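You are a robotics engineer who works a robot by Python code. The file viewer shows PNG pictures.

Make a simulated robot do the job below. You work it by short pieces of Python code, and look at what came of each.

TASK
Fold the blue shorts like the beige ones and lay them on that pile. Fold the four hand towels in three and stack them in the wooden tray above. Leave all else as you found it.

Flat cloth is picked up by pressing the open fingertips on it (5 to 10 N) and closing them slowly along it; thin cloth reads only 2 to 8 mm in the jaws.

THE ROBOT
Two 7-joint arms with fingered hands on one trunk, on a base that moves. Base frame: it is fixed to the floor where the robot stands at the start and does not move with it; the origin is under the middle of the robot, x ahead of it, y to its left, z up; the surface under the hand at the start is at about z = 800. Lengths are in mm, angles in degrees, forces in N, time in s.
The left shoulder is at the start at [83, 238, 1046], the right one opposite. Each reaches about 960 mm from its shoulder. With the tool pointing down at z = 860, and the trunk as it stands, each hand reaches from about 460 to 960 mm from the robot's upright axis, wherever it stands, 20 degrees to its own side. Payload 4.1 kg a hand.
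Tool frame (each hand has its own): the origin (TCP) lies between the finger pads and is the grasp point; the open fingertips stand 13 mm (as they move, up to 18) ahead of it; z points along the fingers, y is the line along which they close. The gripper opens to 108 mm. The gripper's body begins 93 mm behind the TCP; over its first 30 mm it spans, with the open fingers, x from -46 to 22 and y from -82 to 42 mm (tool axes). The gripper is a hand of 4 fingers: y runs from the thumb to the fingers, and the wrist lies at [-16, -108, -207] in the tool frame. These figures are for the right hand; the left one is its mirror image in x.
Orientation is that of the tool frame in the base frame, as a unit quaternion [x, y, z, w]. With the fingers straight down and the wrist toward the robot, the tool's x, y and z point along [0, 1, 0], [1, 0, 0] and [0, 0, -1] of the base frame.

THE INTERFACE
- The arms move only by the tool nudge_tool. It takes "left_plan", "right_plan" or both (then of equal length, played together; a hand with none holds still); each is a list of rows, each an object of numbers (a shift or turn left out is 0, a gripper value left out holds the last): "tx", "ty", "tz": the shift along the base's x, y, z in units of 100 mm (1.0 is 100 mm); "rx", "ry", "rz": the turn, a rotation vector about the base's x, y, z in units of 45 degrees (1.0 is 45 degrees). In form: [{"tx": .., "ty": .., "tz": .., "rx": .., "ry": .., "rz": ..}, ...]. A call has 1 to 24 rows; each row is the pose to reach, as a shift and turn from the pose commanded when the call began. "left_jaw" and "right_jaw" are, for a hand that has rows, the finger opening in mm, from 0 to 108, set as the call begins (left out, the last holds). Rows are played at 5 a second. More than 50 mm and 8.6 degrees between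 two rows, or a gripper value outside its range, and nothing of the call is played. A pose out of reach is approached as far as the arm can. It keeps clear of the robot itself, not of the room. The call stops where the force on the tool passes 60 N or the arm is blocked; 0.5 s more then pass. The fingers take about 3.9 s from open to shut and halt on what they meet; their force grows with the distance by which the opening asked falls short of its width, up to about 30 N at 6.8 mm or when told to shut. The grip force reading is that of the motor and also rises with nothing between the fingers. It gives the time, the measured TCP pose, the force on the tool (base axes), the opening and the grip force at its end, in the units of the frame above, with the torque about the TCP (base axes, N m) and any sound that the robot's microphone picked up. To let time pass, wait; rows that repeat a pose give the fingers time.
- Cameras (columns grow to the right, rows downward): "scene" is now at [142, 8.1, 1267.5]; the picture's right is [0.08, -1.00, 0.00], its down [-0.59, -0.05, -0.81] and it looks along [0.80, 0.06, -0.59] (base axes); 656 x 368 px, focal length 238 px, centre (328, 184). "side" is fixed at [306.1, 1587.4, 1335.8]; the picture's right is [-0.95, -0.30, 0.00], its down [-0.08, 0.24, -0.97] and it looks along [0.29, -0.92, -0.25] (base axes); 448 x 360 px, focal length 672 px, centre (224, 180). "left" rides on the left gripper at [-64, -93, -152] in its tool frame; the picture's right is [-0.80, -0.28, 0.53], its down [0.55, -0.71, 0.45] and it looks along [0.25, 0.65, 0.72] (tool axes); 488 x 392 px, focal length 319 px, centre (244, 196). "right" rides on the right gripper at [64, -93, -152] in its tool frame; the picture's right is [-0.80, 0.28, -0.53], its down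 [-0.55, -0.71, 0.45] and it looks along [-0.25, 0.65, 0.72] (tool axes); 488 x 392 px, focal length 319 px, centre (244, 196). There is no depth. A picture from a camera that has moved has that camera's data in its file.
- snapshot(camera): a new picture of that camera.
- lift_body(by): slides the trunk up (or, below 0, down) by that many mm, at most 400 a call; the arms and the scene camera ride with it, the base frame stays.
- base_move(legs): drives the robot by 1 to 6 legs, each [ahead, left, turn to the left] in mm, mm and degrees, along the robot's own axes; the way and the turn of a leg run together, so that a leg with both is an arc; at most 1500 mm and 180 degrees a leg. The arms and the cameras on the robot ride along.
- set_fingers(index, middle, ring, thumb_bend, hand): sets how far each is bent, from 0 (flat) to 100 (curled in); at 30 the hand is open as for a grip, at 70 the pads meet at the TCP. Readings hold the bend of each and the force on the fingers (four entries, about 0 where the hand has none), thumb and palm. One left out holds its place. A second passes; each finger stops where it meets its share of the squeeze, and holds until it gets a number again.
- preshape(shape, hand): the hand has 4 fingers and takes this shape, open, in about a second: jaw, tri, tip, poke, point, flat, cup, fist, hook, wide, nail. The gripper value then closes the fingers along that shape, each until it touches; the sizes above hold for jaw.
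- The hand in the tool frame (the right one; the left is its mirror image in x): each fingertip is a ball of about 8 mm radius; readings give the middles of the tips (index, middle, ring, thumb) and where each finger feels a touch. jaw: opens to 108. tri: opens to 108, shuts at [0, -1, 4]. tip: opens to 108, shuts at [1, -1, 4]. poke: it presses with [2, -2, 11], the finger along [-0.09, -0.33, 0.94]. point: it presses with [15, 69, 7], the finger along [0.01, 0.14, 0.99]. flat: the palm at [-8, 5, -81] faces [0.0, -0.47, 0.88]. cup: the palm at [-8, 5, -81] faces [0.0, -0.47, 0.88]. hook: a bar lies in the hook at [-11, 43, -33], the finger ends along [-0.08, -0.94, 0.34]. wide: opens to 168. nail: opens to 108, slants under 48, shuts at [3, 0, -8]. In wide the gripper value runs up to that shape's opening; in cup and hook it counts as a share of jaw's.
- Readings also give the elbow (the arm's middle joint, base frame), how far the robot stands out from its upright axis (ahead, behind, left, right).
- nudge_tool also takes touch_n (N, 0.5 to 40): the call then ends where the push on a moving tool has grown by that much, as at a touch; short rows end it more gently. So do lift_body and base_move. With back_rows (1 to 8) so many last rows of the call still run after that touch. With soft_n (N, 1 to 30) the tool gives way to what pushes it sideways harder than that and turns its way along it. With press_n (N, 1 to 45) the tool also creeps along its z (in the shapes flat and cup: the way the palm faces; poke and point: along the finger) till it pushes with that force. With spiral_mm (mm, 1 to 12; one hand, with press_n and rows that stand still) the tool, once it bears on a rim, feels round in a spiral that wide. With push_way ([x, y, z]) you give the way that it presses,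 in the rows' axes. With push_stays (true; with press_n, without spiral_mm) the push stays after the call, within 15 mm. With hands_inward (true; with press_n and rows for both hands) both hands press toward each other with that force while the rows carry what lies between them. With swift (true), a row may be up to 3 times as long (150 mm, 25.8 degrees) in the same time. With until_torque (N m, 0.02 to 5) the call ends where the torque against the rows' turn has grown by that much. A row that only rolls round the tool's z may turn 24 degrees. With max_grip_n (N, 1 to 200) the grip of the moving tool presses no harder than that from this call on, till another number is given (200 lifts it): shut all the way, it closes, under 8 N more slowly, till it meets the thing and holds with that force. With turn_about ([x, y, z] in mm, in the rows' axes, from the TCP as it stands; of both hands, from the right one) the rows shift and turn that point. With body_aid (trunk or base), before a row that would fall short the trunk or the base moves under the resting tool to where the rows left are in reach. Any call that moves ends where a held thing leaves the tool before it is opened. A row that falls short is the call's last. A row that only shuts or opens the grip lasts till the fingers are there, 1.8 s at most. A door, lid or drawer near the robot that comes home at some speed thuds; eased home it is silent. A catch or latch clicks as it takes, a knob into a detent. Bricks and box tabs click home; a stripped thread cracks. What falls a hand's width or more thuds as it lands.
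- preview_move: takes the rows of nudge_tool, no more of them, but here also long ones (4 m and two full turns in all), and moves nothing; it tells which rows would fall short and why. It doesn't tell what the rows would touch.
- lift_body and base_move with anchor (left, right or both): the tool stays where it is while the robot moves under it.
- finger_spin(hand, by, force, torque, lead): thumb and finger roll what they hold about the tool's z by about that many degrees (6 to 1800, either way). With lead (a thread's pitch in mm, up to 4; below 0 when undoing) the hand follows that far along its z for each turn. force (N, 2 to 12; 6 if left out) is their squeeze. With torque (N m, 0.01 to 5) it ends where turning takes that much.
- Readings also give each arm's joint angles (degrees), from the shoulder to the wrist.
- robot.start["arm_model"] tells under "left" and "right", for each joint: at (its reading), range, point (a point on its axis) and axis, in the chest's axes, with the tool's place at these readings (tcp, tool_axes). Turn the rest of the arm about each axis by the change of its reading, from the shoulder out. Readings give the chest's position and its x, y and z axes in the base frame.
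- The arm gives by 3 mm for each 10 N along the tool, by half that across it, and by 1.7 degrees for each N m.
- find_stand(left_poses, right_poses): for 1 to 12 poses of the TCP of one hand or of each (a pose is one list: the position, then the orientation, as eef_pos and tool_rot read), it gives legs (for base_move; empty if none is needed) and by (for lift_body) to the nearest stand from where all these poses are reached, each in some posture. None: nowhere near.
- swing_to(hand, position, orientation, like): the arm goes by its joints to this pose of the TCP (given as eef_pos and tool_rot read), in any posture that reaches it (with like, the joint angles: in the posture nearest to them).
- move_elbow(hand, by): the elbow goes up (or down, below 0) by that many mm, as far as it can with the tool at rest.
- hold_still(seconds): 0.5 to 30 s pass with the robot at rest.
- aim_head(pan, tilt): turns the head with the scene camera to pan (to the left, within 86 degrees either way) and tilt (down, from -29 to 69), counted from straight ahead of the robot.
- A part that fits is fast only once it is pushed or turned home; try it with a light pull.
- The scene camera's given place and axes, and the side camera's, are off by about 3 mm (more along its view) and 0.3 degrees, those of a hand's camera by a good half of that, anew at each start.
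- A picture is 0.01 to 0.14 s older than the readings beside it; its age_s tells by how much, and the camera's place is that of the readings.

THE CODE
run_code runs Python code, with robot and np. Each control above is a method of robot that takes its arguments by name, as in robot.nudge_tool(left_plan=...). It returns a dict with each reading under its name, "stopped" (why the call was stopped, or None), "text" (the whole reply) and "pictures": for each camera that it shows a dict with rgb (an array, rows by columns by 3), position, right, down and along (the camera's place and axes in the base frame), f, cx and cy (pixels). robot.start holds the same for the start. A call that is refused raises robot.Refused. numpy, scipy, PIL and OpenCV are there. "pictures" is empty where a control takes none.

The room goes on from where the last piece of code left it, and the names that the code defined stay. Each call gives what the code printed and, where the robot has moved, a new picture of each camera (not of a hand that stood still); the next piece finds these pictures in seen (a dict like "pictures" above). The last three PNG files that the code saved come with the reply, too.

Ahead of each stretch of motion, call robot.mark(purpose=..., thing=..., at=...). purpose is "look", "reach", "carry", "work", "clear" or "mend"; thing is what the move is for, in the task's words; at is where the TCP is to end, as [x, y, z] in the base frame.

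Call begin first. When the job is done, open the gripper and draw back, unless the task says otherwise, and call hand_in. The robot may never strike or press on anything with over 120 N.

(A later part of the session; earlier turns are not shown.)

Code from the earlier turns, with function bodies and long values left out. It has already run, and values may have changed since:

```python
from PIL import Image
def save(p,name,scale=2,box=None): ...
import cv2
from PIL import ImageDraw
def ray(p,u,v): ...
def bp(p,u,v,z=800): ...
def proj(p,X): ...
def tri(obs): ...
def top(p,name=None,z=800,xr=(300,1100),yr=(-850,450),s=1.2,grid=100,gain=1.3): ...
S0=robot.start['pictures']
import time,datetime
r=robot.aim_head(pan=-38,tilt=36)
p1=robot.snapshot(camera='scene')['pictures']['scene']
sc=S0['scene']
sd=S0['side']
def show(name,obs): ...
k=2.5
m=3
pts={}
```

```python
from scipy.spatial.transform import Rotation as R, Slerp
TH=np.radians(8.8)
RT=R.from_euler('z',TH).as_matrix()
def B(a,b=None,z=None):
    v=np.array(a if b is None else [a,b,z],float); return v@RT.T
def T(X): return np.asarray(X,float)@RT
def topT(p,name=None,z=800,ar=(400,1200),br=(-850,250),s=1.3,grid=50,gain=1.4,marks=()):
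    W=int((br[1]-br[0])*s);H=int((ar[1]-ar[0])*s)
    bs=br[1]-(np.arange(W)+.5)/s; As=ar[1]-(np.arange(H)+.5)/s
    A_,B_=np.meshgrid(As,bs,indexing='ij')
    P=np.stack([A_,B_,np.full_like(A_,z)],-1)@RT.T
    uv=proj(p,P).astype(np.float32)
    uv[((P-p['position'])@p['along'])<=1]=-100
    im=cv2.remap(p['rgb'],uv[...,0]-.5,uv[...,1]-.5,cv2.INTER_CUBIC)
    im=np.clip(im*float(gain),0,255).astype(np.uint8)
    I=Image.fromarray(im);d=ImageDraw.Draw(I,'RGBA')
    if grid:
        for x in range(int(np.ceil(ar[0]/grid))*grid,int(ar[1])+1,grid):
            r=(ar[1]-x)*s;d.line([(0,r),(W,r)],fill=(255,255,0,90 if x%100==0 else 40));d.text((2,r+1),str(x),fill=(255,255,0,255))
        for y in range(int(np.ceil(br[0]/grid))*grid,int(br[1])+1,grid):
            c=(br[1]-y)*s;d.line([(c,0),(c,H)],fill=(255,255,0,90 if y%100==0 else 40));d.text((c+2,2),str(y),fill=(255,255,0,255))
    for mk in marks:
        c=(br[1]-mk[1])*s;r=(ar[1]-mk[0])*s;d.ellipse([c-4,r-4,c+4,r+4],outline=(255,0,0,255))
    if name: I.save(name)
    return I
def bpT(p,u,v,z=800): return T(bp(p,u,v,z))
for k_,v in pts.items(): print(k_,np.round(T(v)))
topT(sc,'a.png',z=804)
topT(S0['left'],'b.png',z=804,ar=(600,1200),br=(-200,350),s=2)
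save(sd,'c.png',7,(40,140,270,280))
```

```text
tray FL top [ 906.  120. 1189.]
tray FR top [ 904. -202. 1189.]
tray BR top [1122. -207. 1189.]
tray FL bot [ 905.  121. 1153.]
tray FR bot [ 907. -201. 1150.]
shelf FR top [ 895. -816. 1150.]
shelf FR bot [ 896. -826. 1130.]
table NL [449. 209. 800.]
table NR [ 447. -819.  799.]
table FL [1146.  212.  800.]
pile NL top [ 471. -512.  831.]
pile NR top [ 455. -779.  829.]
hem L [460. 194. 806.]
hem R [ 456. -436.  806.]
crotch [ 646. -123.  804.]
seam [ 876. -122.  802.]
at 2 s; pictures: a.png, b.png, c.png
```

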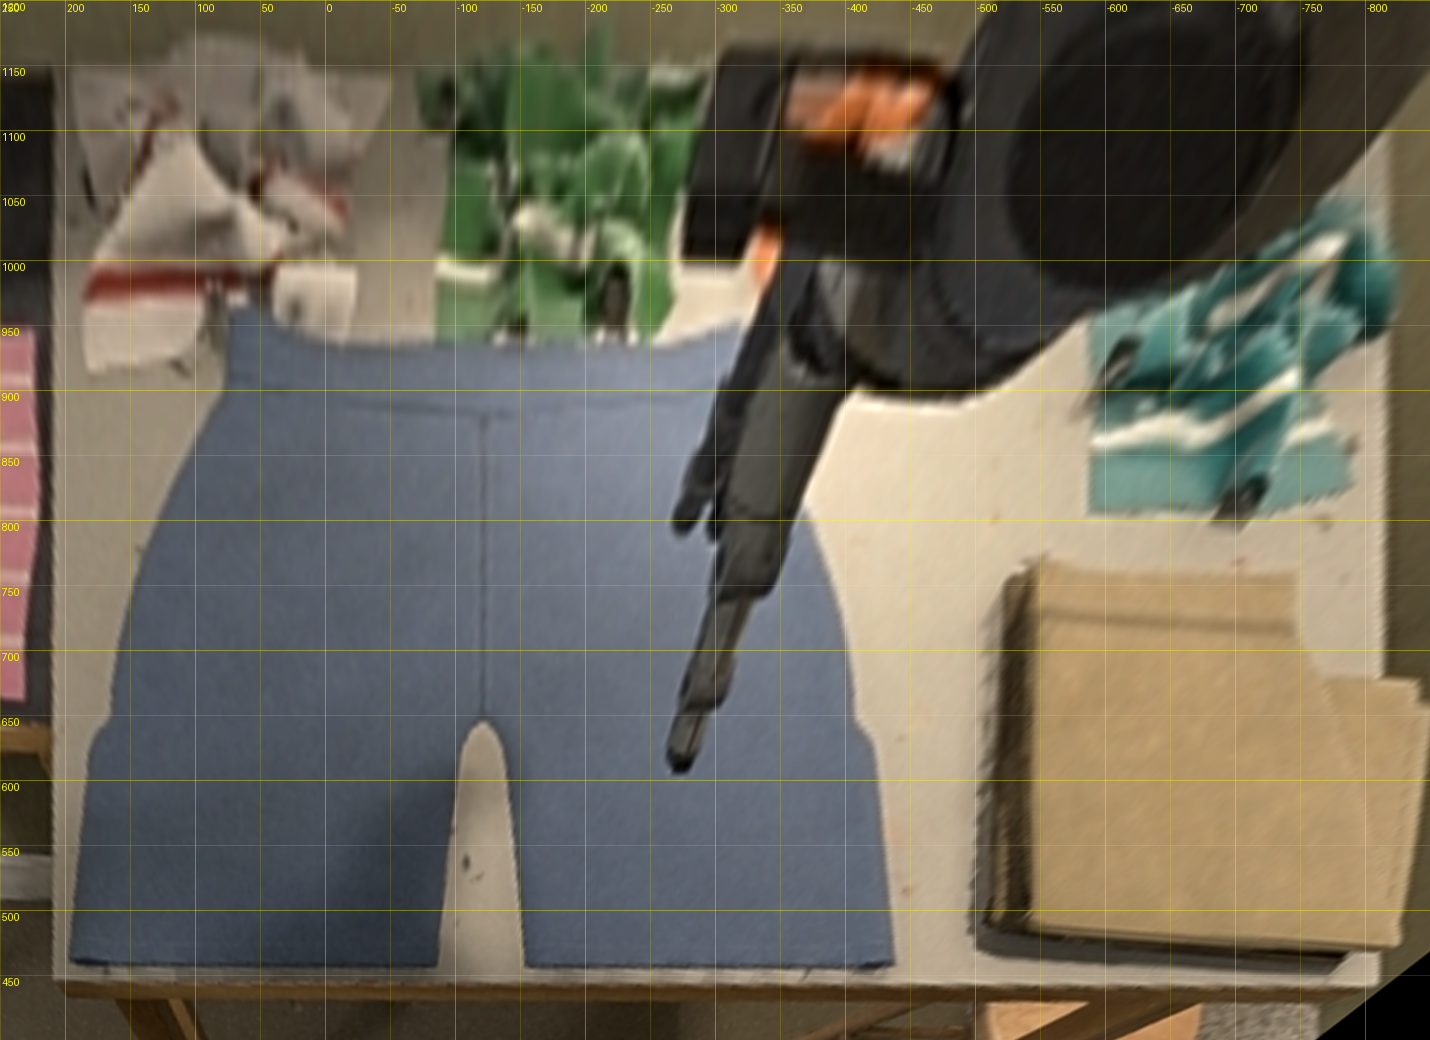

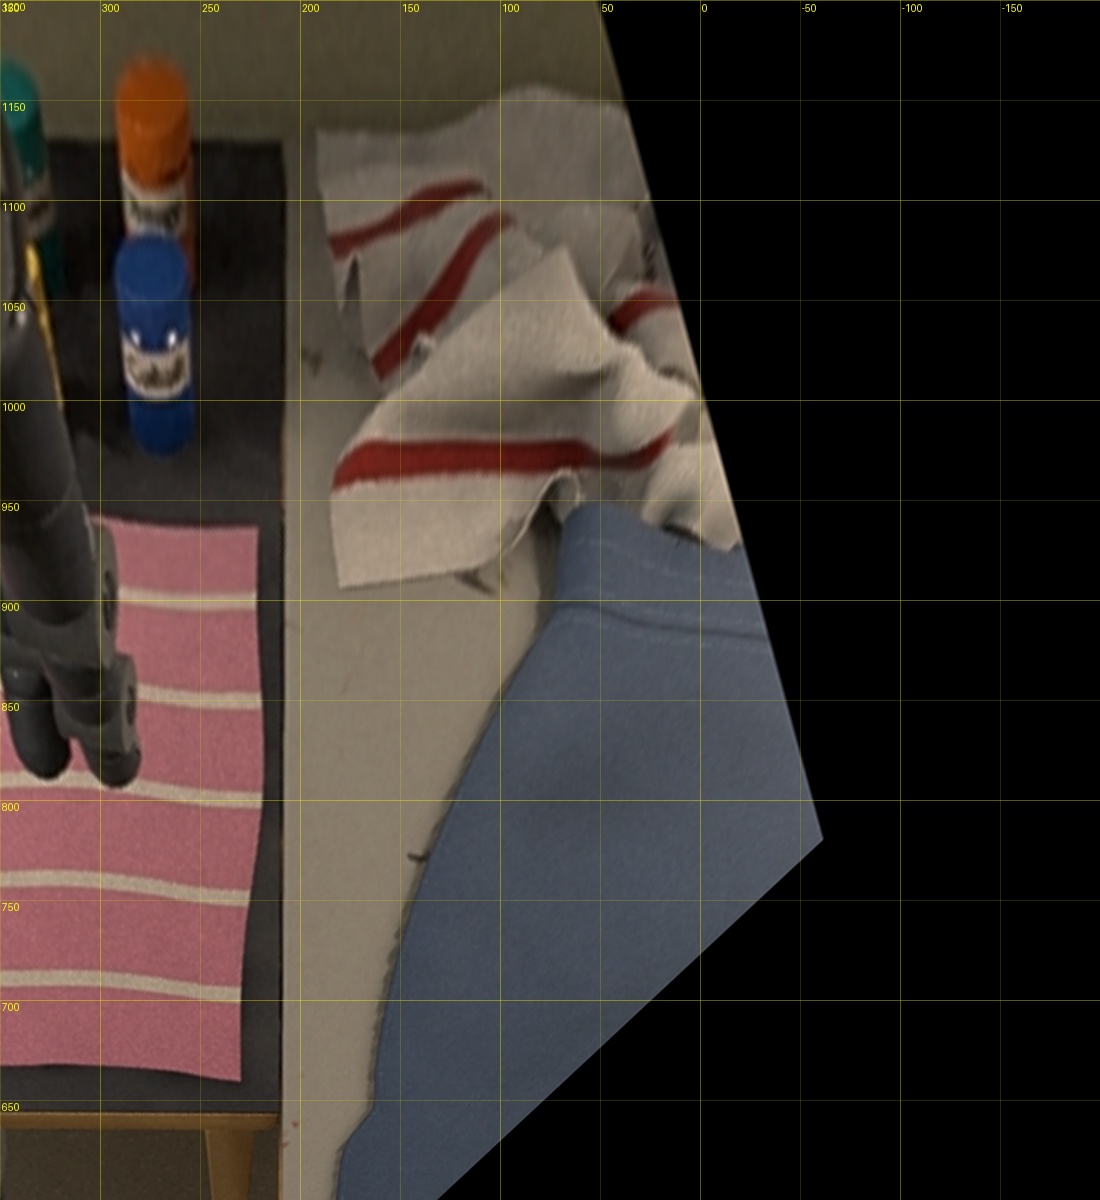

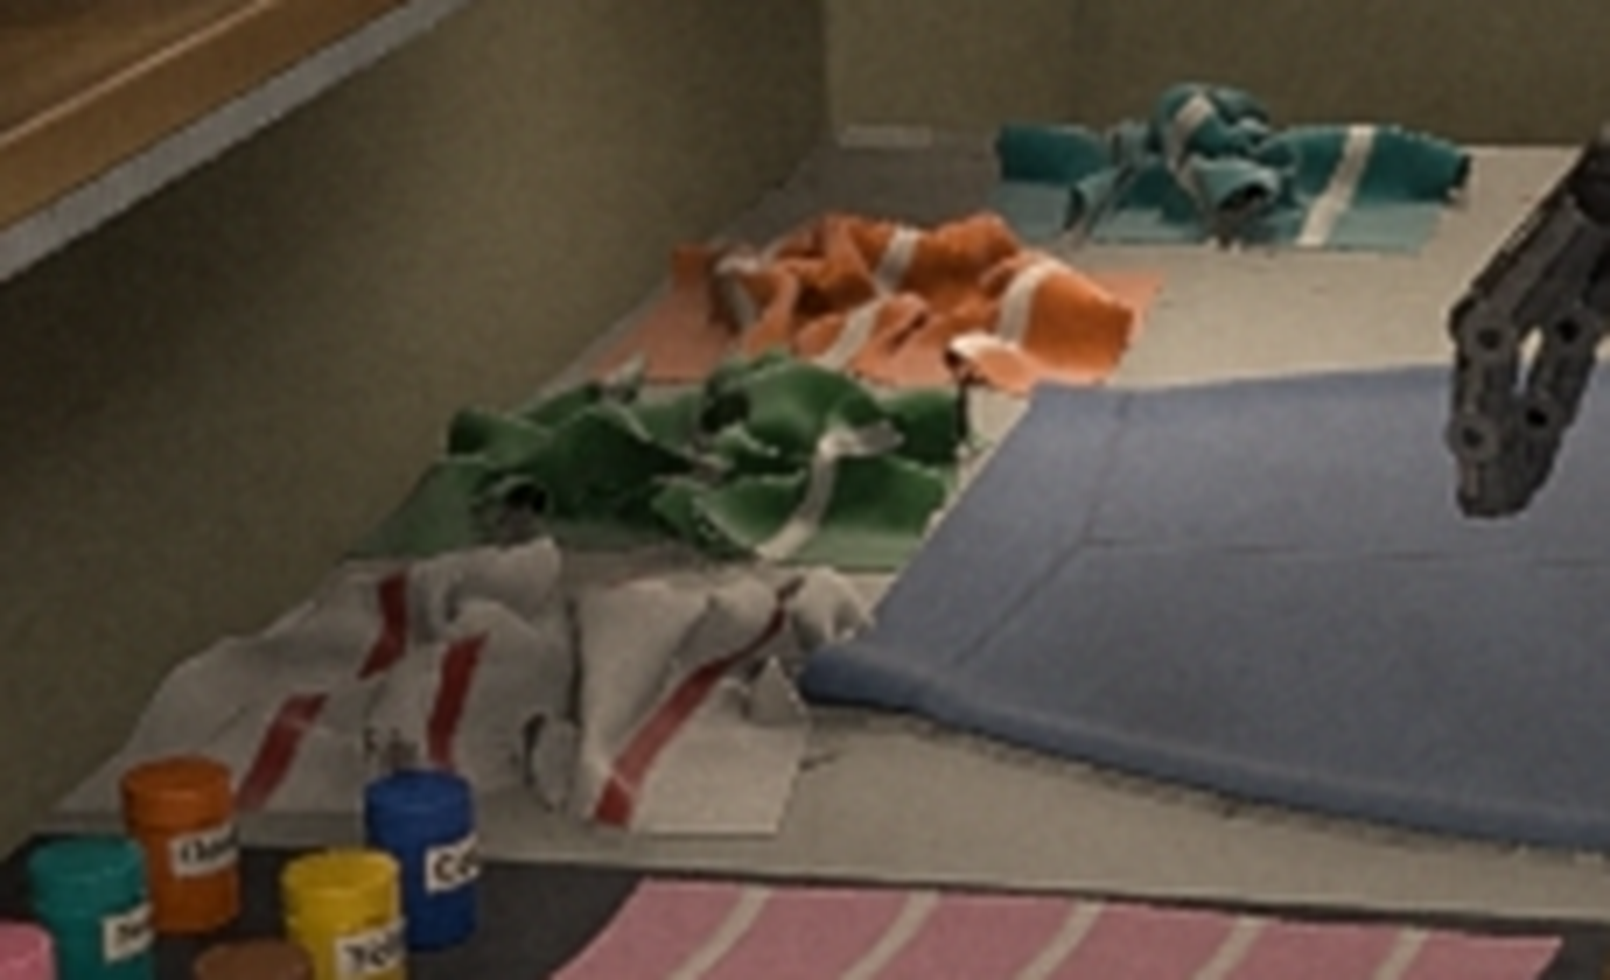

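```python
from scipy.optimize import least_squares
AM=robot.start['arm_model']
def fk(h,q):
    m=AM[h];Rr=np.eye(3);t=np.zeros(3);P=[]
    for i in range(7):
        p=np.array(m['point'][i]);ax=np.array(m['axis'][i]);ax=ax/np.linalg.norm(ax)
        P.append(Rr@p+t)
        Ri=R.from_rotvec(ax*np.radians(q[i]-m['at'][i])).as_matrix()
        t=Rr@(p-Ri@p)+t;Rr=Rr@Ri
    return Rr@np.array(m['tcp'])+t, Rr@np.array(m['tool_axes']).T, np.array(P)
R0=np.array([[0,1,0],[1,0,0],[0,0,-1]],float).T
def ori(yaw=0,pitch=0,roll=0):
    """tool orientation in TABLE frame. pitch>0: fingers point forward (along tool y); roll about tool y heading; yaw about z"""
    return R.from_euler('z',yaw,degrees=True).as_matrix()@R.from_euler('x',roll,degrees=True).as_matrix()@R.from_euler('y',-pitch,degrees=True).as_matrix()@R0
def quat(Mt): return R.from_matrix(RT@Mt).as_quat()
def ik(h,pos,M,stand,zc=1041.5,q0=None,w=0.02):
    a,b,psi=stand;Rs=R.from_euler('z',psi,degrees=True).as_matrix()
    pc=Rs.T@(np.array(pos,float)-[a,b,zc]);Mc=Rs.T@M
    rg=np.array(AM[h]['range']);q0=np.array(AM[h]['at'] if q0 is None else q0,float)
    def f(q):
        p,Mq,_=fk(h,q)
        return np.r_[p-pc,300*R.from_matrix(Mq@Mc.T).as_rotvec(),w*(q-q0)]
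    s=least_squares(f,np.clip(q0,rg[:,0]+3.1,rg[:,1]-3.1),bounds=(rg[:,0]+3,rg[:,1]-3),max_nfev=60)
    p,Mq,P=fk(h,s.x)
    return s.x,np.linalg.norm(s.fun[:6]),P@Rs.T+[a,b,zc]
np.set_printoptions(precision=1,suppress=True,linewidth=160)
def test(h,poses,stand,zc=1041.5,q0=None):
    q=q0
    for pos,o in poses:
        q,e,P=ik(h,pos,ori(*o),stand,zc,q)
        print(h,pos,o,'err %.0f'%e,np.round(q),'elbow',np.round(P[3]),'wrist',np.round(P[5]))
    return q
for stand in [(90,-60,0),(90,-150,0)]:
    print(stand,'A: left far')
    test('left',[((880,55,815),(-45,0)),((880,-120,930),(-50,0)),((880,-300,825),(-60,0))],stand)
    test('right',[((500,0,900),(45,0)),((495,160,815),(90,0)),((495,-120,980),(90,0)),((495,-405,825),(90,0))],stand)
    print(stand,'B: right far')
    test('left',[((495,160,815),(-90,0)),((495,-120,980),(-90,0)),((495,-405,825),(-90,0))],stand)
    test('right',[((880,55,815),(60,0)),((880,-120,930),(60,0)),((880,-300,825),(60,0))],stand)
print(robot.preview_move(left_plan=[dict(tx=3,ty=-2,tz=-1)]))
```

```text
(90, -60, 0) A: left far
left (880, 55, 815) (-45, 0) err 0 [ 62.  31. -37.  76.  63. -72.  -2.] elbow [520. 291. 929.] wrist [ 815.  143. 1022.]
left (880, -120, 930) (-50, 0) err 0 [ 81.  16. -40.  62.  64. -76.   2.] elbow [ 559.  158. 1018.] wrist [ 823.  -27. 1137.]
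left (880, -300, 825) (-60, 0) err 25 [ 94.  -7. -64.  21.  90. -52. -18.] elbow [ 512.  -16. 1046.] wrist [ 812. -184. 1029.]
right (500, 0, 900) (45, 0) err 0 [  83.   36.  -57.  125. -114.   84. -121.] elbow [ 548. -398. 1064.] wrist [ 435.  -88. 1107.]
right (495, 160, 815) (90, 0) err 13 [  99.   20.  -89.   97.  -90.   36. -169.] elbow [ 556. -261. 1123.] wrist [ 497.   50. 1021.]
right (495, -120, 980) (90, 0) err 58 [  63.   26.  -13.  124.  -89.  112. -169.] elbow [ 528. -390.  934.] wrist [ 461. -211. 1205.]
right (495, -405, 825) (90, 0) err 224 [  40.   51.   -3.  141.  -82.  112. -169.] elbow [ 400. -568.  897.] wrist [ 391. -333. 1131.]
(90, -60, 0) B: right far
left (495, 160, 815) (-90, 0) err 5 [ 20.  48.  -2. 141.  96. -99. -21.] elbow [308. 454. 818.] wrist [ 517.  270. 1021.]
left (495, -120, 980) (-90, 0) err 0 [  65.   18.  -26.  133.   85. -104.   21.] elbow [536. 209. 924.] wrist [ 511.  -12. 1187.]
left (495, -405, 825) (-90, 0) err 0 [ 69.  -9. -57.  94.  55. -78.  13.] elbow [492.  19. 900.] wrist [ 511. -297. 1032.]
right (880, 55, 815) (60, 0) err 98 [  94.   25.  -94.   61.  -90.   33. -169.] elbow [ 561. -303. 1095.] wrist [ 732.  -34. 1005.]
right (880, -120, 930) (60, 0) err 126 [  98.   48.  -90.   79.  -90.   40. -169.] elbow [ 521. -438. 1159.] wrist [ 714. -174. 1106.]
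right (880, -300, 825) (60, 0) err 151 [ 106.   55. -130.   85.  -90.    6. -169.] elbow [ 488. -476. 1199.] wrist [ 692. -326.  985.]
(90, -150, 0) A: left far
left (880, 55, 815) (-45, 0) err 0 [ 59.  37. -32.  76.  67. -74. -10.] elbow [501. 246. 928.] wrist [ 815.  143. 1022.]
left (880, -120, 930) (-50, 0) err 0 [ 75.  25. -36.  70.  66. -80.  -1.] elbow [ 553.  136. 1000.] wrist [ 823.  -27. 1137.]
left (880, -300, 825) (-60, 0) err 0 [ 83.   1. -43.  37.  68. -64. -17.] elbow [ 540.  -32. 1007.] wrist [ 840. -198. 1032.]
right (500, 0, 900) (45, 0) err 0 [  88.   23.  -60.  114. -117.   84. -118.] elbow [ 562. -393. 1070.] wrist [ 435.  -88. 1107.]
right (495, 160, 815) (90, 0) err 21 [ 100.    7.  -86.   83.  -90.   39. -169.] elbow [ 543. -271. 1104.] wrist [ 489.   45. 1020.]
right (495, -120, 980) (90, 0) err 40 [  76.   34.  -38.  118.  -90.   86. -169.] elbow [ 543. -496. 1023.] wrist [ 473. -219. 1191.]
right (495, -405, 825) (90, 0) err 89 [ 122.   66. -144.  129. -161.  -13. -120.] elbow [ 411. -610. 1270.] wrist [ 499. -470.  978.]
(90, -150, 0) B: right far
left (495, 160, 815) (-90, 0) err 0 [ 12.  56.  10. 135. 104. -99. -34.] elbow [251. 404. 843.] wrist [ 511.  268. 1022.]
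left (495, -120, 980) (-90, 0) err 0 [  60.   31.  -18.  139.   97. -102.   17.] elbow [515. 213. 926.] wrist [ 511.  -12. 1187.]
left (495, -405, 825) (-90, 0) err 0 [ 62.   1. -56. 111.  56. -84.  15.] elbow [505.   6. 872.] wrist [ 511. -297. 1032.]
right (880, 55, 815) (60, 0) err 101 [  95.   14.  -91.   50.  -90.   35. -169.] elbow [ 557. -324. 1079.] wrist [ 727.  -49. 1004.]
right (880, -120, 930) (60, 0) err 112 [  97.   38.  -86.   71.  -90.   43. -169.] elbow [ 543. -470. 1145.] wrist [ 723. -193. 1111.]
right (880, -300, 825) (60, 0) err 132 [ 100.   51. -114.   82.  -90.   18. -169.] elbow [ 509. -548. 1167.] wrist [ 707. -342.  998.]
{'stopped': None, 'text': 'every row is in reach\nleft fingertips at the last pose, as now bent (base frame): [[921.0, 164.0, 857.0], [922.0, 183.0, 857.0], [922.0, 201.0, 861.0], [799.0, 180.0, 860.0]]', 'every row is in reach': '', 'left fingertips at the last pose, as now bent (base frame)': [[921.0, 164.0, 857.0], [922.0, 183.0, 857.0], [922.0, 201.0, 861.0], [799.0, 180.0, 860.0]], 'pictures': {}}
at 2 s; pictures: scene, side
```

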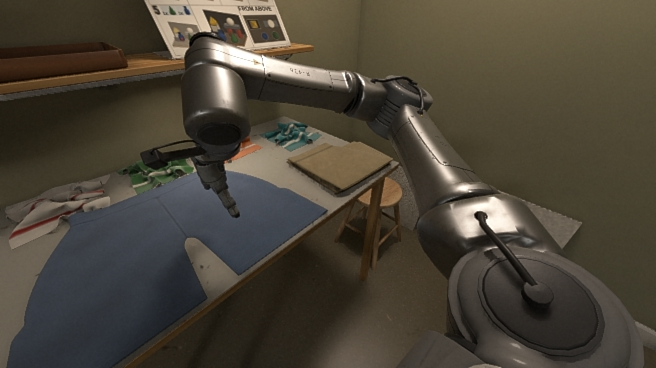

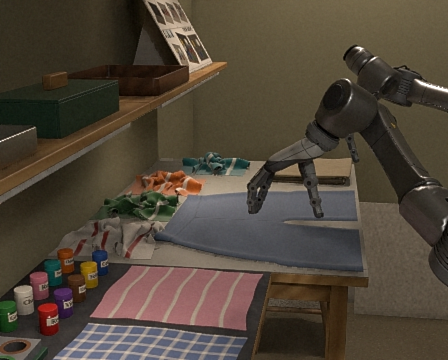

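```python
def path_eval(h,poses,stand,zc,q0=None):
    q=q0;worst=0;marg=999;out=[]
    rg=np.array(AM[h]['range'])
    for pos,o in poses:
        q,e,P=ik(h,pos,ori(*o),stand,zc,q)
        worst=max(worst,e);marg=min(marg,np.min(np.minimum(q-rg[:,0],rg[:,1]-q)));out.append(P)
    return worst,marg,out
res=[]
t0=time.time()
for opt in 'AB':
  for stand in ([(a,b,psi) for a in (40,110) for b in (0,-120) for psi in (0,-25)] if opt=='A' else [(a,b,psi) for a in (40,110) for b in (-100,-220) for psi in (0,20,35)]):
    for zc in (1041,1140):
      for yw in (30,55,80):
        if opt=='A':
            L=[((880,55,815),(-70,0)),((880,-120,920),(-70,0)),((880,-300,825),(-70,0))]
            Rr=[((500,160,815),(yw,0)),((500,-120,950),(yw,0)),((500,-400,825),(yw,0))]
        else:
            Rr=[((880,55,815),(yw,0)),((880,-120,920),(yw,0)),((880,-300,825),(yw,0))]
            L=[((500,160,815),(-80,0)),((500,-120,950),(-80,0)),((500,-400,825),(-80,0))]
        wl,ml,_=path_eval('left',L,stand,zc);wr,mr,_=path_eval('right',Rr,stand,zc)
        res.append((opt,stand,zc,yw,round(wl),round(ml),round(wr),round(mr)))
for r_ in res:
    if r_[4]<15 and r_[6]<15: print(r_)
print(time.time()-t0)
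```

```text
('A', (40, -120, -25), 1041, 30, 0, 26, 0, 3)
('A', (40, -120, -25), 1140, 55, 0, 34, 7, 3)
('A', (110, 0, -25), 1140, 30, 0, 37, 0, 7)
('A', (110, 0, -25), 1140, 55, 0, 37, 0, 3)
('A', (110, -120, 0), 1041, 30, 0, 19, 0, 6)
('A', (110, -120, 0), 1140, 30, 9, 18, 0, 6)
('A', (110, -120, 0), 1140, 55, 9, 18, 6, 3)
('A', (110, -120, -25), 1041, 30, 0, 25, 0, 3)
('A', (110, -120, -25), 1041, 55, 0, 25, 0, 3)
('A', (110, -120, -25), 1140, 55, 0, 33, 2, 3)
('B', (40, -220, 20), 1041, 30, 0, 15, 9, 3)
('B', (40, -220, 20), 1140, 30, 0, 13, 14, 3)
('B', (40, -220, 35), 1041, 30, 0, 3, 2, 3)
('B', (40, -220, 35), 1140, 30, 0, 3, 0, 3)
('B', (110, -100, 20), 1140, 30, 0, 3, 12, 3)
('B', (110, -220, 20), 1041, 30, 0, 10, 0, 11)
('B', (110, -220, 20), 1140, 30, 0, 8, 0, 12)
('B', (110, -220, 35), 1041, 30, 0, 3, 0, 15)
('B', (110, -220, 35), 1140, 30, 0, 3, 0, 21)
29.803911447525024
at 2 s; pictures: none, as the robot has not moved
```

```python
st=(50,-120,0)
for zc in (1041,1160):
    print('zc',zc)
    test('right',[((700,-240,900),(0,0)),((950,-260,815),(0,15)),((750,-240,1100),(0,10)),((520,-240,815),(0,0))],st,zc)
    test('left',[((700,0,900),(0,0)),((950,-80,815),(0,15)),((750,0,1100),(0,10)),((520,0,815),(0,0))],st,zc)
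print('tray')
test('right',[((700,-160,1100),(0,10)),((800,-160,1350),(0,20)),((1050,-160,1300),(0,25)),((950,-160,1170),(0,10))],(100,-40,0),1400)
print('fold1')
for st,zc in [((100,-200,25),1140),((110,-200,30),1160),((80,-220,30),1140)]:
    print(st,zc)
    test('right',[((880,50,815),(45,10)),((880,-120,920),(45,10)),((880,-295,825),(45,10))],st,zc)
    test('left',[((500,160,815),(-80,0)),((500,-120,950),(-80,0)),((500,-400,825),(-80,0))],st,zc)
print(tri([(sc,1450/2.5,690/2.5),(p1,950/2.5,485/2.5)]))
for u,v in [(1185/2.5,725/2.5),(1283/2.5,888/2.5),(1440/2.5,872/2.5),(1225/2.5,885/2.5),(272/2.5,840/2.5),(680/2.5,812/2.5)]: print(bpT(sc,u,v,0))
```

```text
zc 1041
right (700, -240, 900) (0, 0) err 0 [  78.   52.  -57.   99. -120.   84. -119.] elbow [ 462. -560. 1069.] wrist [ 592. -256. 1107.]
right (950, -260, 815) (0, 15) err 0 [  77.   32.  -59.   46. -132.   47. -143.] elbow [ 507. -448. 1012.] wrist [ 792. -276.  987.]
right (750, -240, 1100) (0, 10) err 0 [  96.   53.  -54.   85. -115.   87. -130.] elbow [ 460. -532. 1173.] wrist [ 608. -256. 1285.]
right (520, -240, 815) (0, 0) err 0 [  70.   55.  -61.  134. -128.   95.  -92.] elbow [ 442. -588. 1031.] wrist [ 412. -256. 1022.]
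left (700, 0, 900) (0, 0) err 0 [  60.   39.  -42.  117.   42. -105.   66.] elbow [461. 280. 933.] wrist [ 592.   16. 1107.]
left (950, -80, 815) (0, 15) err 0 [ 72.  17. -59.  54.  26. -57.  59.] elbow [507. 120. 953.] wrist [792. -64. 987.]
left (750, 0, 1100) (0, 10) err 0 [  82.   44.  -42.  105.   52. -102.   63.] elbow [ 489.  267. 1084.] wrist [ 607.   16. 1285.]
left (520, 0, 815) (0, 0) err 38 [  46.   40.  -52.  141.   33. -112.   82.] elbow [406. 309. 861.] wrist [ 453.    8. 1014.]
zc 1160
right (700, -240, 900) (0, 0) err 0 [  69.   50.  -62.  100. -130.   77. -115.] elbow [ 458. -561. 1127.] wrist [ 592. -256. 1107.]
right (950, -260, 815) (0, 15) err 0 [  70.   26.  -61.   36. -135.   36. -142.] elbow [ 502. -417. 1074.] wrist [ 792. -276.  987.]
right (750, -240, 1100) (0, 10) err 0 [  86.   53.  -58.   94. -122.   80. -121.] elbow [ 463. -552. 1234.] wrist [ 608. -256. 1285.]
right (520, -240, 815) (0, 0) err 0 [  58.   51.  -69.  130. -146.   90.  -92.] elbow [ 424. -587. 1068.] wrist [ 412. -256. 1022.]
left (700, 0, 900) (0, 0) err 0 [ 48.  36. -47. 114.  29. -95.  65.] elbow [422. 281. 976.] wrist [ 592.   16. 1107.]
left (950, -80, 815) (0, 15) err 0 [ 67.  10. -63.  39.  20. -43.  64.] elbow [ 488.   85. 1022.] wrist [792. -64. 987.]
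left (750, 0, 1100) (0, 10) err 0 [ 71.  45. -48. 112.  43. -95.  69.] elbow [ 474.  293. 1134.] wrist [ 607.   16. 1285.]
left (520, 0, 815) (0, 0) err 0 [ 37.  45. -69. 139.  13. -99.  87.] elbow [353. 342. 949.] wrist [ 412.   16. 1022.]
tray
right (700, -160, 1100) (0, 10) err 0 [  63.   51.  -66.  116. -148.   80. -100.] elbow [ 489. -500. 1337.] wrist [ 558. -176. 1285.]
right (800, -160, 1350) (0, 20) err 0 [  83.   54.  -54.  103. -133.   81. -116.] elbow [ 507. -484. 1460.] wrist [ 628. -176. 1507.]
right (1050, -160, 1300) (0, 25) err 0 [  85.   29.  -52.   37. -136.   44. -147.] elbow [ 568. -328. 1421.] wrist [ 864. -176. 1442.]
right (950, -160, 1170) (0, 10) err 0 [  74.   35.  -57.   59. -133.   58. -137.] elbow [ 551. -389. 1364.] wrist [ 808. -176. 1355.]
fold1
(100, -200, 25) 1140
right (880, 50, 815) (45, 10) err 0 [  66.   37.  -61.   60. -121.   40. -159.] elbow [ 648. -358. 1052.] wrist [ 791.  -62. 1000.]
right (880, -120, 920) (45, 10) err 0 [  62.   63.  -56.   83. -107.   45. -165.] elbow [ 631. -523. 1113.] wrist [ 791. -232. 1105.]
right (880, -295, 825) (45, 10) err 24 [  76.   81. -106.   88.  -90.    8. -169.] elbow [ 591. -595. 1200.] wrist [ 768. -392. 1007.]
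left (500, 160, 815) (-80, 0) err 0 [ 34.  42. -27. 115.  88. -91. -45.] elbow [177. 342. 921.] wrist [ 497.  269. 1022.]
left (500, -120, 950) (-80, 0) err 0 [ 53.  15. -40. 129.  76. -96.  -1.] elbow [353. 213. 939.] wrist [ 497.  -11. 1157.]
left (500, -400, 825) (-80, 0) err 0 [ 53. -15. -70.  99.  48. -77.   4.] elbow [375.   6. 912.] wrist [ 497. -291. 1032.]
(110, -200, 30) 1160
right (880, 50, 815) (45, 10) err 0 [  63.   45.  -64.   68. -124.   39. -150.] elbow [ 674. -365. 1074.] wrist [ 791.  -62. 1000.]
right (880, -120, 920) (45, 10) err 0 [  59.   72.  -59.   89. -108.   40. -158.] elbow [ 648. -529. 1150.] wrist [ 791. -232. 1105.]
right (880, -295, 825) (45, 10) err 18 [  73.   87. -108.   90.  -90.    3. -169.] elbow [ 609. -587. 1223.] wrist [ 774. -395. 1008.]
left (500, 160, 815) (-80, 0) err 0 [ 37.  38. -33. 112.  86. -90. -48.] elbow [170. 332. 935.] wrist [ 497.  269. 1022.]
left (500, -120, 950) (-80, 0) err 0 [ 52.  11. -44. 127.  74. -95.  -5.] elbow [334. 208. 948.] wrist [ 497.  -11. 1157.]
left (500, -400, 825) (-80, 0) err 0 [ 51. -19. -74.  96.  47. -76.   0.] elbow [358.   3. 925.] wrist [ 497. -291. 1032.]
(80, -220, 30) 1140
right (880, 50, 815) (45, 10) err 0 [  64.   40.  -60.   58. -119.   40. -160.] elbow [ 643. -355. 1053.] wrist [ 791.  -62. 1000.]
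right (880, -120, 920) (45, 10) err 0 [  59.   67.  -54.   81. -106.   45. -166.] elbow [ 628. -522. 1116.] wrist [ 791. -232. 1105.]
right (880, -295, 825) (45, 10) err 25 [  72.   84. -102.   87.  -90.    9. -169.] elbow [ 588. -597. 1197.] wrist [ 767. -391. 1007.]
left (500, 160, 815) (-80, 0) err 0 [ 40.  35. -30. 105.  87. -94. -51.] elbow [169. 308. 926.] wrist [ 497.  269. 1022.]
left (500, -120, 950) (-80, 0) err 0 [ 55.  12. -40. 122.  77. -96.  -8.] elbow [316. 193. 947.] wrist [ 497.  -11. 1157.]
left (500, -400, 825) (-80, 0) err 0 [ 55. -17. -69.  95.  52. -76.  -2.] elbow [344.  -4. 924.] wrist [ 497. -291. 1032.]
(array([ 668.6, -796.8,  553.6]), [array([ 0.5, -1.3]), array([0.1, 1. ])])
[ 801.5 -884.1    0. ]
[ 488.7 -885.1    0. ]
[  491.5 -1193.4     0. ]
[ 500.9 -782.7   -0. ]
[ 706.3 1002.1    0. ]
[699.8 224.4   0. ]
at 2 s; pictures: none, as the robot has not moved
```

```python
def joints_world(h,rd):
    _,_,P=fk(h,rd[h+'_joint angles'])
    C=np.array(rd['chest axes']).T
    return P@C.T+np.array(rd['chest position'])
def overlay(p,rd,name,scale=3):
    im=Image.fromarray(p['rgb']);im=im.resize((im.width*scale,im.height*scale),Image.LANCZOS);d=ImageDraw.Draw(im)
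    for h in('left','right'):
        P=joints_world(h,rd)
        for i,X in enumerate(P):
            dep=(X-p['position'])@p['along']
            if dep<50: continue
            u,v=proj(p,X)*scale
            d.ellipse([u-3,v-3,u+3,v+3],fill='red');d.text((u+4,v),h[0]+str(i),fill='yellow')
            if i==5:
                for rr in (60,100):
                    r_=rr/dep*p['f']*scale;d.ellipse([u-r_,v-r_,u+r_,v+r_],outline='cyan')
    for a,z,c in [(895,1150,'lime'),(895,1130,'lime'),(920,1115,'magenta')]:
        uv=proj(p,np.array([B(a,b,z) for b in (-820,600)]))*scale
        d.line([tuple(x) for x in uv],fill=c)
    im.save(name)
overlay(sd,robot.start,'a.png');overlay(sc,robot.start,'b.png',2)
qf=[60,45,-35,120,68,-96,40]
for st,zc in [((90,-130,0),1140),((70,-110,0),1140),((90,-100,-10),1140)]:
    print(st,zc)
    test('right',[((495,160,815),(90,0)),((495,-120,960),(90,0)),((495,-405,825),(90,0))],st,zc,qf)
    test('left',[((865,60,815),(-90,15,0)),((865,-120,920),(-90,0,30)),((865,-120,920),(-90,0,-30)),((865,-300,825),(-90,0,25)),((865,-300,825),(-90,0,-25))],st,zc)
print(ori(-90,0,30))
```

```text
(90, -130, 0) 1140
right (495, 160, 815) (90, 0) err 0 [ 60.  -0. -69. 100.  50. -68.  13.] elbow [ 489. -282.  947.] wrist [ 511.   52. 1022.]
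right (495, -120, 960) (90, 0) err 0 [ 57.  39. -46. 141.  78. -79.  13.] elbow [ 492. -538. 1019.] wrist [ 511. -228. 1167.]
right (495, -405, 825) (90, 0) err 0 [ 13.  71. -20. 136.  95. -68. -39.] elbow [ 241. -726. 1021.] wrist [ 511. -513. 1032.]
left (865, 60, 815) (-90, 15, 0) err 4 [ 70.  23. -20.  21.  90. -89. -90.] elbow [ 545.  164. 1066.] wrist [876. 217. 988.]
left (865, -120, 920) (-90, 0, 30) err 0 [ 55.  14. -23.  83.  51. -78. -54.] elbow [504. 132. 956.] wrist [ 776.  -12. 1107.]
left (865, -120, 920) (-90, 0, -30) err 70 [ 84.  11. -30.  21.  91. -97. -52.] elbow [ 557.   51. 1132.] wrist [ 897.    6. 1106.]
left (865, -300, 825) (-90, 0, 25) err 0 [ 67.  -0. -42.  52.  55. -56. -50.] elbow [ 516.   10. 1001.] wrist [ 792. -192. 1019.]
left (865, -300, 825) (-90, 0, -25) err 101 [ 82.  -2. -38.  21.  91. -76. -50.] elbow [ 532.  -30. 1091.] wrist [ 849. -148. 1029.]
(70, -110, 0) 1140
right (495, 160, 815) (90, 0) err 0 [ 59.   3. -68. 101.  52. -68.  10.] elbow [ 473. -280.  946.] wrist [ 511.   52. 1022.]
right (495, -120, 960) (90, 0) err 0 [ 56.  42. -43. 139.  81. -79.   8.] elbow [ 463. -536. 1022.] wrist [ 511. -228. 1167.]
right (495, -405, 825) (90, 0) err 0 [ 13.  70. -18. 131.  98. -72. -43.] elbow [ 225. -703. 1014.] wrist [ 511. -513. 1032.]
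left (865, 60, 815) (-90, 15, 0) err 17 [ 71.  22. -21.  21.  90. -86. -89.] elbow [ 528.  172. 1069.] wrist [860. 215. 992.]
left (865, -120, 920) (-90, 0, 30) err 0 [ 59.  13. -26.  76.  52. -74. -55.] elbow [497. 139. 977.] wrist [ 776.  -12. 1107.]
left (865, -120, 920) (-90, 0, -30) err 88 [ 85.  10. -31.  21.  91. -95. -52.] elbow [ 536.   64. 1134.] wrist [ 876.   12. 1109.]
left (865, -300, 825) (-90, 0, 25) err 0 [ 76.  -5. -44.  33.  65. -49. -58.] elbow [ 497.  -18. 1048.] wrist [ 792. -192. 1020.]
left (865, -300, 825) (-90, 0, -25) err 121 [ 82.  -3. -39.  21.  91. -73. -50.] elbow [ 510.  -15. 1092.] wrist [ 826. -138. 1032.]
(90, -100, -10) 1140
right (495, 160, 815) (90, 0) err 0 [ 61.  -6. -71.  97.  54. -67.   6.] elbow [ 454. -279.  952.] wrist [ 511.   52. 1022.]
right (495, -120, 960) (90, 0) err 0 [ 61.  33. -47. 135.  82. -80.   5.] elbow [ 443. -530. 1017.] wrist [ 511. -228. 1167.]
right (495, -405, 825) (90, 0) err 0 [ 28.  63. -30. 128.  97. -75. -44.] elbow [ 219. -692.  998.] wrist [ 511. -513. 1032.]
left (865, 60, 815) (-90, 15, 0) err 0 [ 50.  35. -10.  56.  88. -89. -71.] elbow [538. 233. 979.] wrist [881. 218. 987.]
left (865, -120, 920) (-90, 0, 30) err 0 [ 49.  23. -20.  93.  49. -79. -48.] elbow [531. 158. 938.] wrist [ 776.  -12. 1107.]
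left (865, -120, 920) (-90, 0, -30) err 41 [  81.   19.  -28.   21.   90. -100.  -51.] elbow [ 595.   54. 1128.] wrist [ 933.   -0. 1100.]
left (865, -300, 825) (-90, 0, 25) err 0 [ 60.  10. -41.  64.  49. -58. -40.] elbow [547.  43. 973.] wrist [ 792. -192. 1019.]
left (865, -300, 825) (-90, 0, -25) err 76 [ 79.   5. -36.  21.  91. -78. -49.] elbow [ 566.  -28. 1088.] wrist [ 879. -156. 1024.]
[[ 0.9  0.   0.5]
 [ 0.  -1.   0. ]
 [ 0.5  0.  -0.9]]
at 2 s; pictures: a.png, b.png
```

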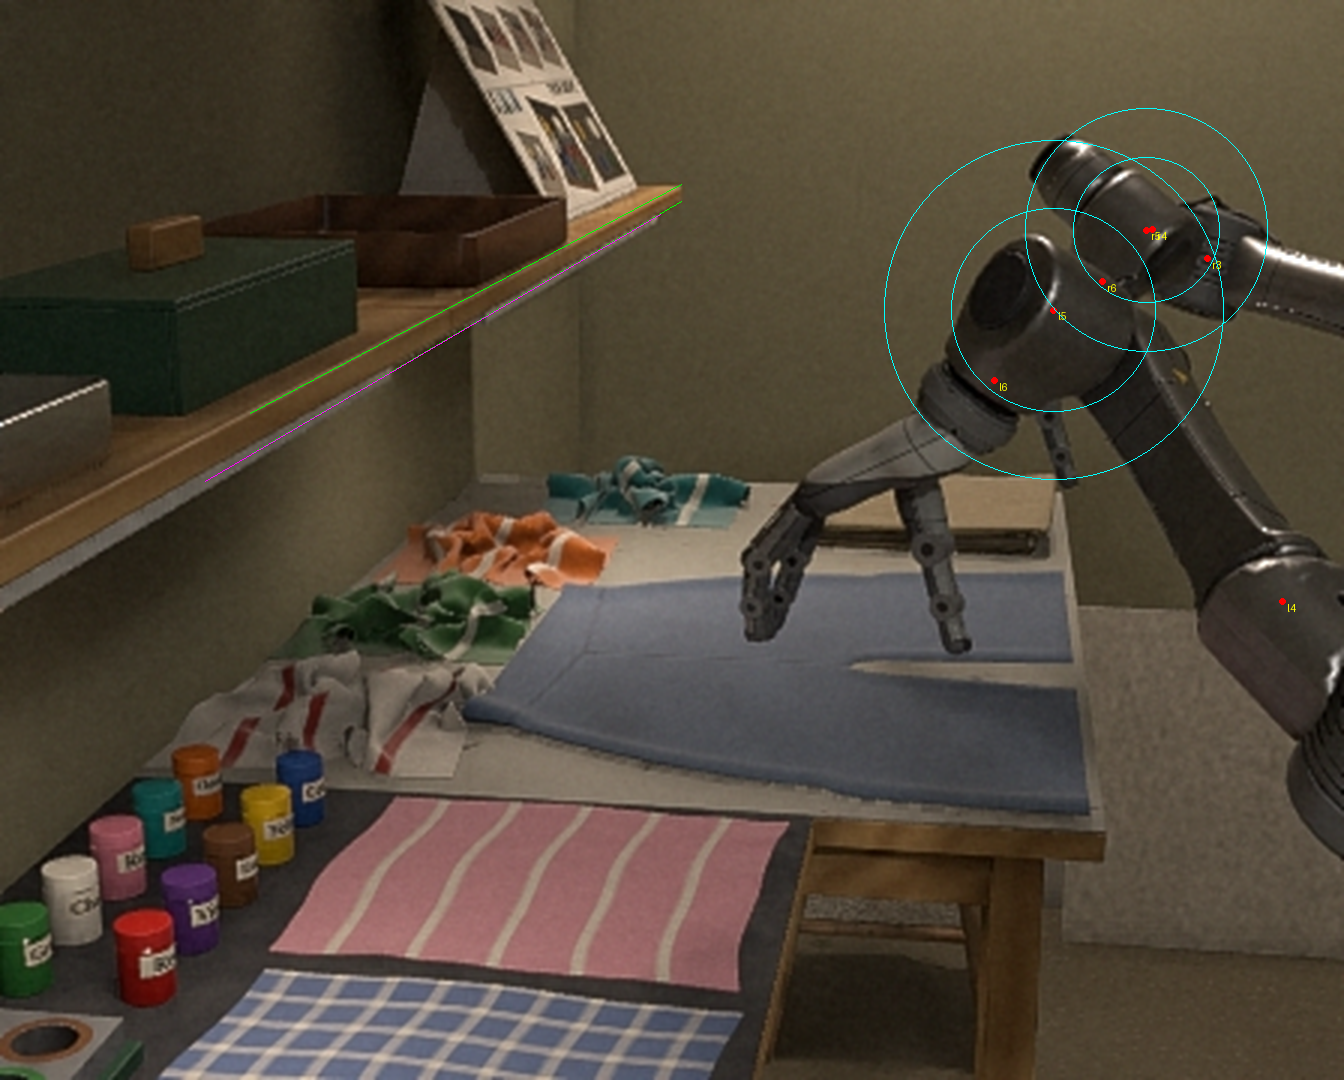

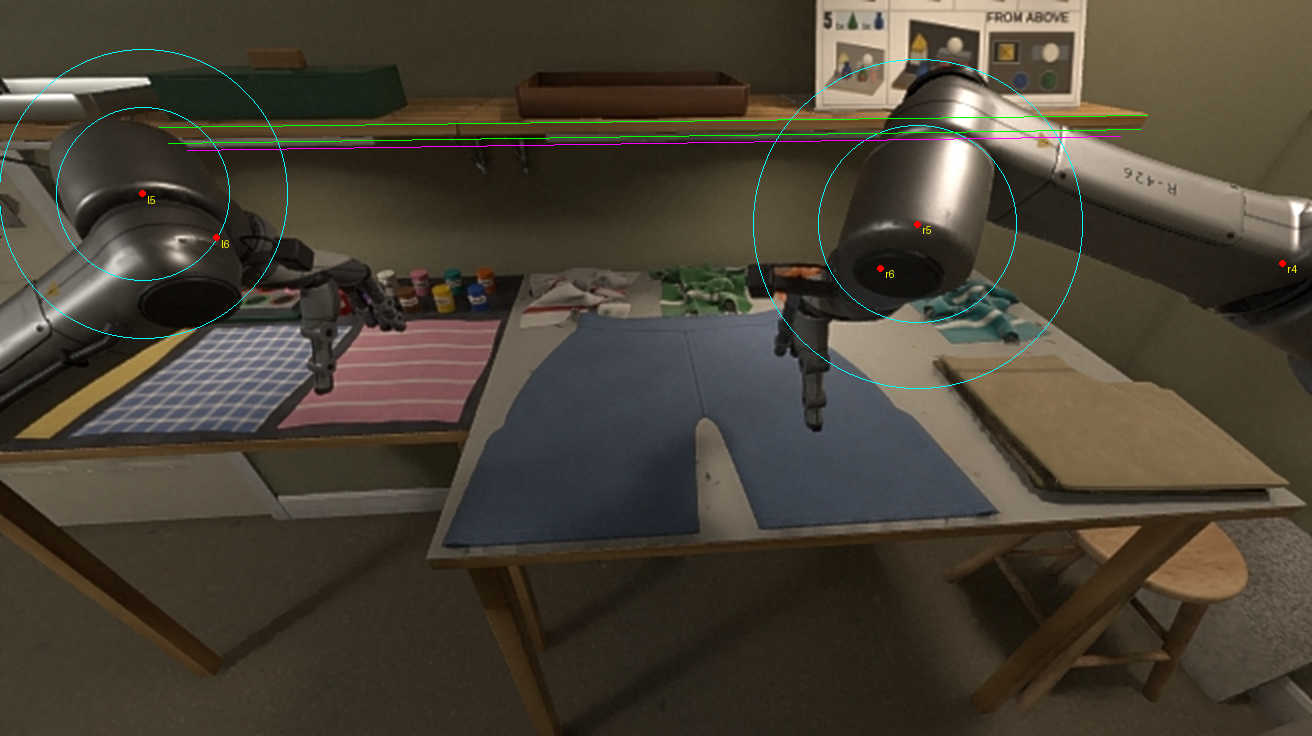

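```python
def fk_full(h,q):
    m=AM[h];Rr=np.eye(3);t=np.zeros(3);P=[];AX=[]
    for i in range(7):
        p=np.array(m['point'][i]);ax=np.array(m['axis'][i]);ax=ax/np.linalg.norm(ax)
        P.append(Rr@p+t);AX.append(Rr@ax)
        Ri=R.from_rotvec(ax*np.radians(q[i]-m['at'][i])).as_matrix()
        t=Rr@(p-Ri@p)+t;Rr=Rr@Ri
    return Rr@np.array(m['tcp'])+t, Rr@np.array(m['tool_axes']).T, np.array(P),np.array(AX)
def hand_spheres(h,pos,M):
    sx=1 if h=='right' else -1
    L=[([-10,15,-40],35),([-12,20,-90],38),([-12,-20,-110],42),([-14,-55,-140],42),([-16,-108,-207],60),([64,-93,-152],25),([0,0,0],15)]
    return [(np.array(pos)+M@(np.array(c)*[sx,1,1]),r) for c,r in L]
def arm_spheres(h,q,stand,zc):
    p,M,P,AX=fk_full(h,q);Rs=R.from_euler('z',stand[2],degrees=True).as_matrix();o=np.array([stand[0],stand[1],zc])
    p=Rs@p+o;M=Rs@M;P=P@Rs.T+o;AX=AX@Rs.T
    S=hand_spheres(h,p,M)
    off=AX[5]*75*(1 if h=='left' else -1)
    for s in np.linspace(0,1,5): S.append((P[4]+(P[5]+off-P[4])*s,45))
    for s in np.linspace(0,1,5): S.append((P[2]+(P[3]-P[2])*s,60))
    S.append((P[4],55))
    return S,p,M
def box_d(c,lo,hi): return np.linalg.norm(np.maximum(np.maximum(np.array(lo)-c,c-np.array(hi)),0))
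def shelf_clear(S): return min(min(box_d(c,(895,-830,1128),(1200,1500,1152)),box_d(c,(915,-830,1108),(960,1500,1130)))-r for c,r in S)
def pair_clear(S1,S2): return min(np.linalg.norm(c1-c2)-r1-r2 for c1,r1 in S1 for c2,r2 in S2)
qL0=AM['left']['at'];qR0=AM['right']['at']
for st,zc in [((90,-150,10),1140),((90,-190,15),1120),((70,-200,20),1100)]:
    print(st,zc);ql=qL0;qr=qf
    for pl,pr,rl in [((495,160,815),(865,55,815),-12),((495,20,930),(865,-30,900),-28),((495,-120,960),(865,-120,920),-30),((495,-405,825),(865,-300,825),-20)]:
        ql,el,_=ik('left',pl,ori(-90),st,zc,ql);qr,er,_=ik('right',pr,ori(90,0,rl),st,zc,qr)
        SL=arm_spheres('left',ql,st,zc)[0];SR=arm_spheres('right',qr,st,zc)[0]
        print(round(el),np.round(ql),round(er),np.round(qr),'pair %.0f shelf %.0f'%(pair_clear(SL,SR),shelf_clear(SR)))
st=(90,-190,15);zc=1120
p0=arm_spheres('right',qR0,st,zc)[1];print(p0)
for tgt,o in [((700,-50,1000),(90,0,-12)),((720,-100,1050),(90,0,-30)),((650,-150,1100),(70,20,-20)),((700,-50,1050),(60,20,-20))]:
    q1,e,_=ik('right',tgt,ori(*o),st,zc,qf);print(tgt,round(e),np.round(q1))
    for s in np.linspace(0,1,7):
        q=np.array(qR0)*(1-s)+q1*s;S,p,M=arm_spheres('right',q,st,zc)
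        d=np.array(tgt)-p0;u=np.clip((p-p0)@d/(d@d),0,1)
        print('   ',np.round(p),'dev %.0f shelf %.0f left %.0f'%(np.linalg.norm(p0+u*d-p),shelf_clear(S),pair_clear(S,arm_spheres('left',qL0,st,zc)[0])))
```

```text
(90, -150, 10) 1140
0 [ 20.  52. -18. 126.  92. -89. -45.] 0 [ 71.   9. -48.  47.  73. -58. -45.] pair 254 shelf 57
0 [ 40.  42. -24. 137.  92. -92. -15.] 0 [ 61.  26. -45.  84.  55. -62. -33.] pair 159 shelf 59
0 [ 52.  25. -37. 135.  80. -94.   2.] 0 [ 56.  36. -40.  94.  59. -64. -36.] pair 128 shelf 61
0 [ 55.  -8. -66.  98.  51. -75.   2.] 0 [ 44.  47. -31.  87.  79. -66. -57.] pair 52 shelf 74
(90, -190, 15) 1120
0 [ 26.  49. -17. 121.  95. -95. -49.] 0 [ 70.  13. -48.  51.  71. -59. -39.] pair 254 shelf 57
0 [ 43.  41. -22. 133.  97. -96. -20.] 0 [ 61.  29. -45.  86.  54. -63. -27.] pair 158 shelf 59
0 [ 55.  25. -34. 133.  86. -95.  -2.] 0 [ 56.  40. -40.  97.  58. -65. -30.] pair 131 shelf 61
0 [ 57.  -8. -65. 102.  55. -78.   0.] 0 [ 41.  52. -31.  93.  78. -64. -49.] pair 66 shelf 74
(70, -200, 20) 1100
0 [  35.   43.  -20.  113.   94. -100.  -50.] 0 [ 70.  19. -46.  52.  71. -61. -38.] pair 253 shelf 57
0 [ 50.  34. -24. 124.  98. -99. -23.] 0 [ 61.  34. -42.  86.  56. -64. -27.] pair 158 shelf 59
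0 [ 60.  20. -34. 125.  89. -97.  -7.] 0 [ 55.  45. -37.  97.  60. -66. -30.] pair 131 shelf 61
0 [ 61. -11. -63.  97.  60. -78.  -4.] 0 [ 39.  57. -27.  93.  80. -65. -49.] pair 63 shelf 74
[ 644.  -157.8 1040.6]
(700, -50, 1000) 0 [ 64.  37. -39. 113.  70. -83.  -2.]
    [ 644. -158. 1041.] dev 0 shelf 191 left 307
    [ 491.  -43. 1101.] dev 201 shelf 224 left 248
    [ 437.    2. 1273.] dev 350 shelf 216 left 190
    [ 551.    3. 1401.] dev 406 shelf 212 left 239
    [ 723.    1. 1355.] dev 355 shelf 202 left 278
    [ 787.   -5. 1171.] dev 197 shelf 94 left 296
    [ 700.  -50. 1000.] dev 0 shelf 165 left 303
(720, -100, 1050) 0 [ 65.  46. -40. 123.  61. -80.  -4.]
    [ 644. -158. 1041.] dev 0 shelf 191 left 307
    [ 492.  -52. 1095.] dev 192 shelf 229 left 259
    [ 423.  -14. 1256.] dev 340 shelf 225 left 202
    [ 509.  -17. 1392.] dev 402 shelf 224 left 246
    [ 671.  -29. 1381.] dev 342 shelf 224 left 284
    [ 763.  -47. 1227.] dev 189 shelf 137 left 306
    [ 720. -100. 1050.] dev 0 shelf 155 left 326
(650, -150, 1100) 0 [ 54.  51. -23. 141.  60. -81.  19.]
    [ 644. -158. 1041.] dev 0 shelf 191 left 307
    [ 480.  -60. 1100.] dev 192 shelf 234 left 263
    [ 395.  -43. 1264.] dev 321 shelf 237 left 229
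    [ 461.  -70. 1403.] dev 366 shelf 243 left 285
    [ 601.  -92. 1403.] dev 312 shelf 251 left 335
    [ 683. -106. 1269.] dev 177 shelf 227 left 346
    [ 650. -150. 1100.] dev 0 shelf 215 left 355
(700, -50, 1050) 0 [ 61.  39. -44. 127.  36. -80.  29.]
    [ 644. -158. 1041.] dev 0 shelf 191 left 307
    [ 497.  -44. 1081.] dev 186 shelf 227 left 257
    [ 419.    2. 1221.] dev 326 shelf 224 left 183
    [ 480.    4. 1347.] dev 372 shelf 226 left 206
    [ 619.   -2. 1348.] dev 312 shelf 230 left 240
    [ 714.  -13. 1219.] dev 174 shelf 178 left 263
    [ 700.  -50. 1050.] dev 0 shelf 167 left 296
at 2 s; pictures: none, as the robot has not moved
```

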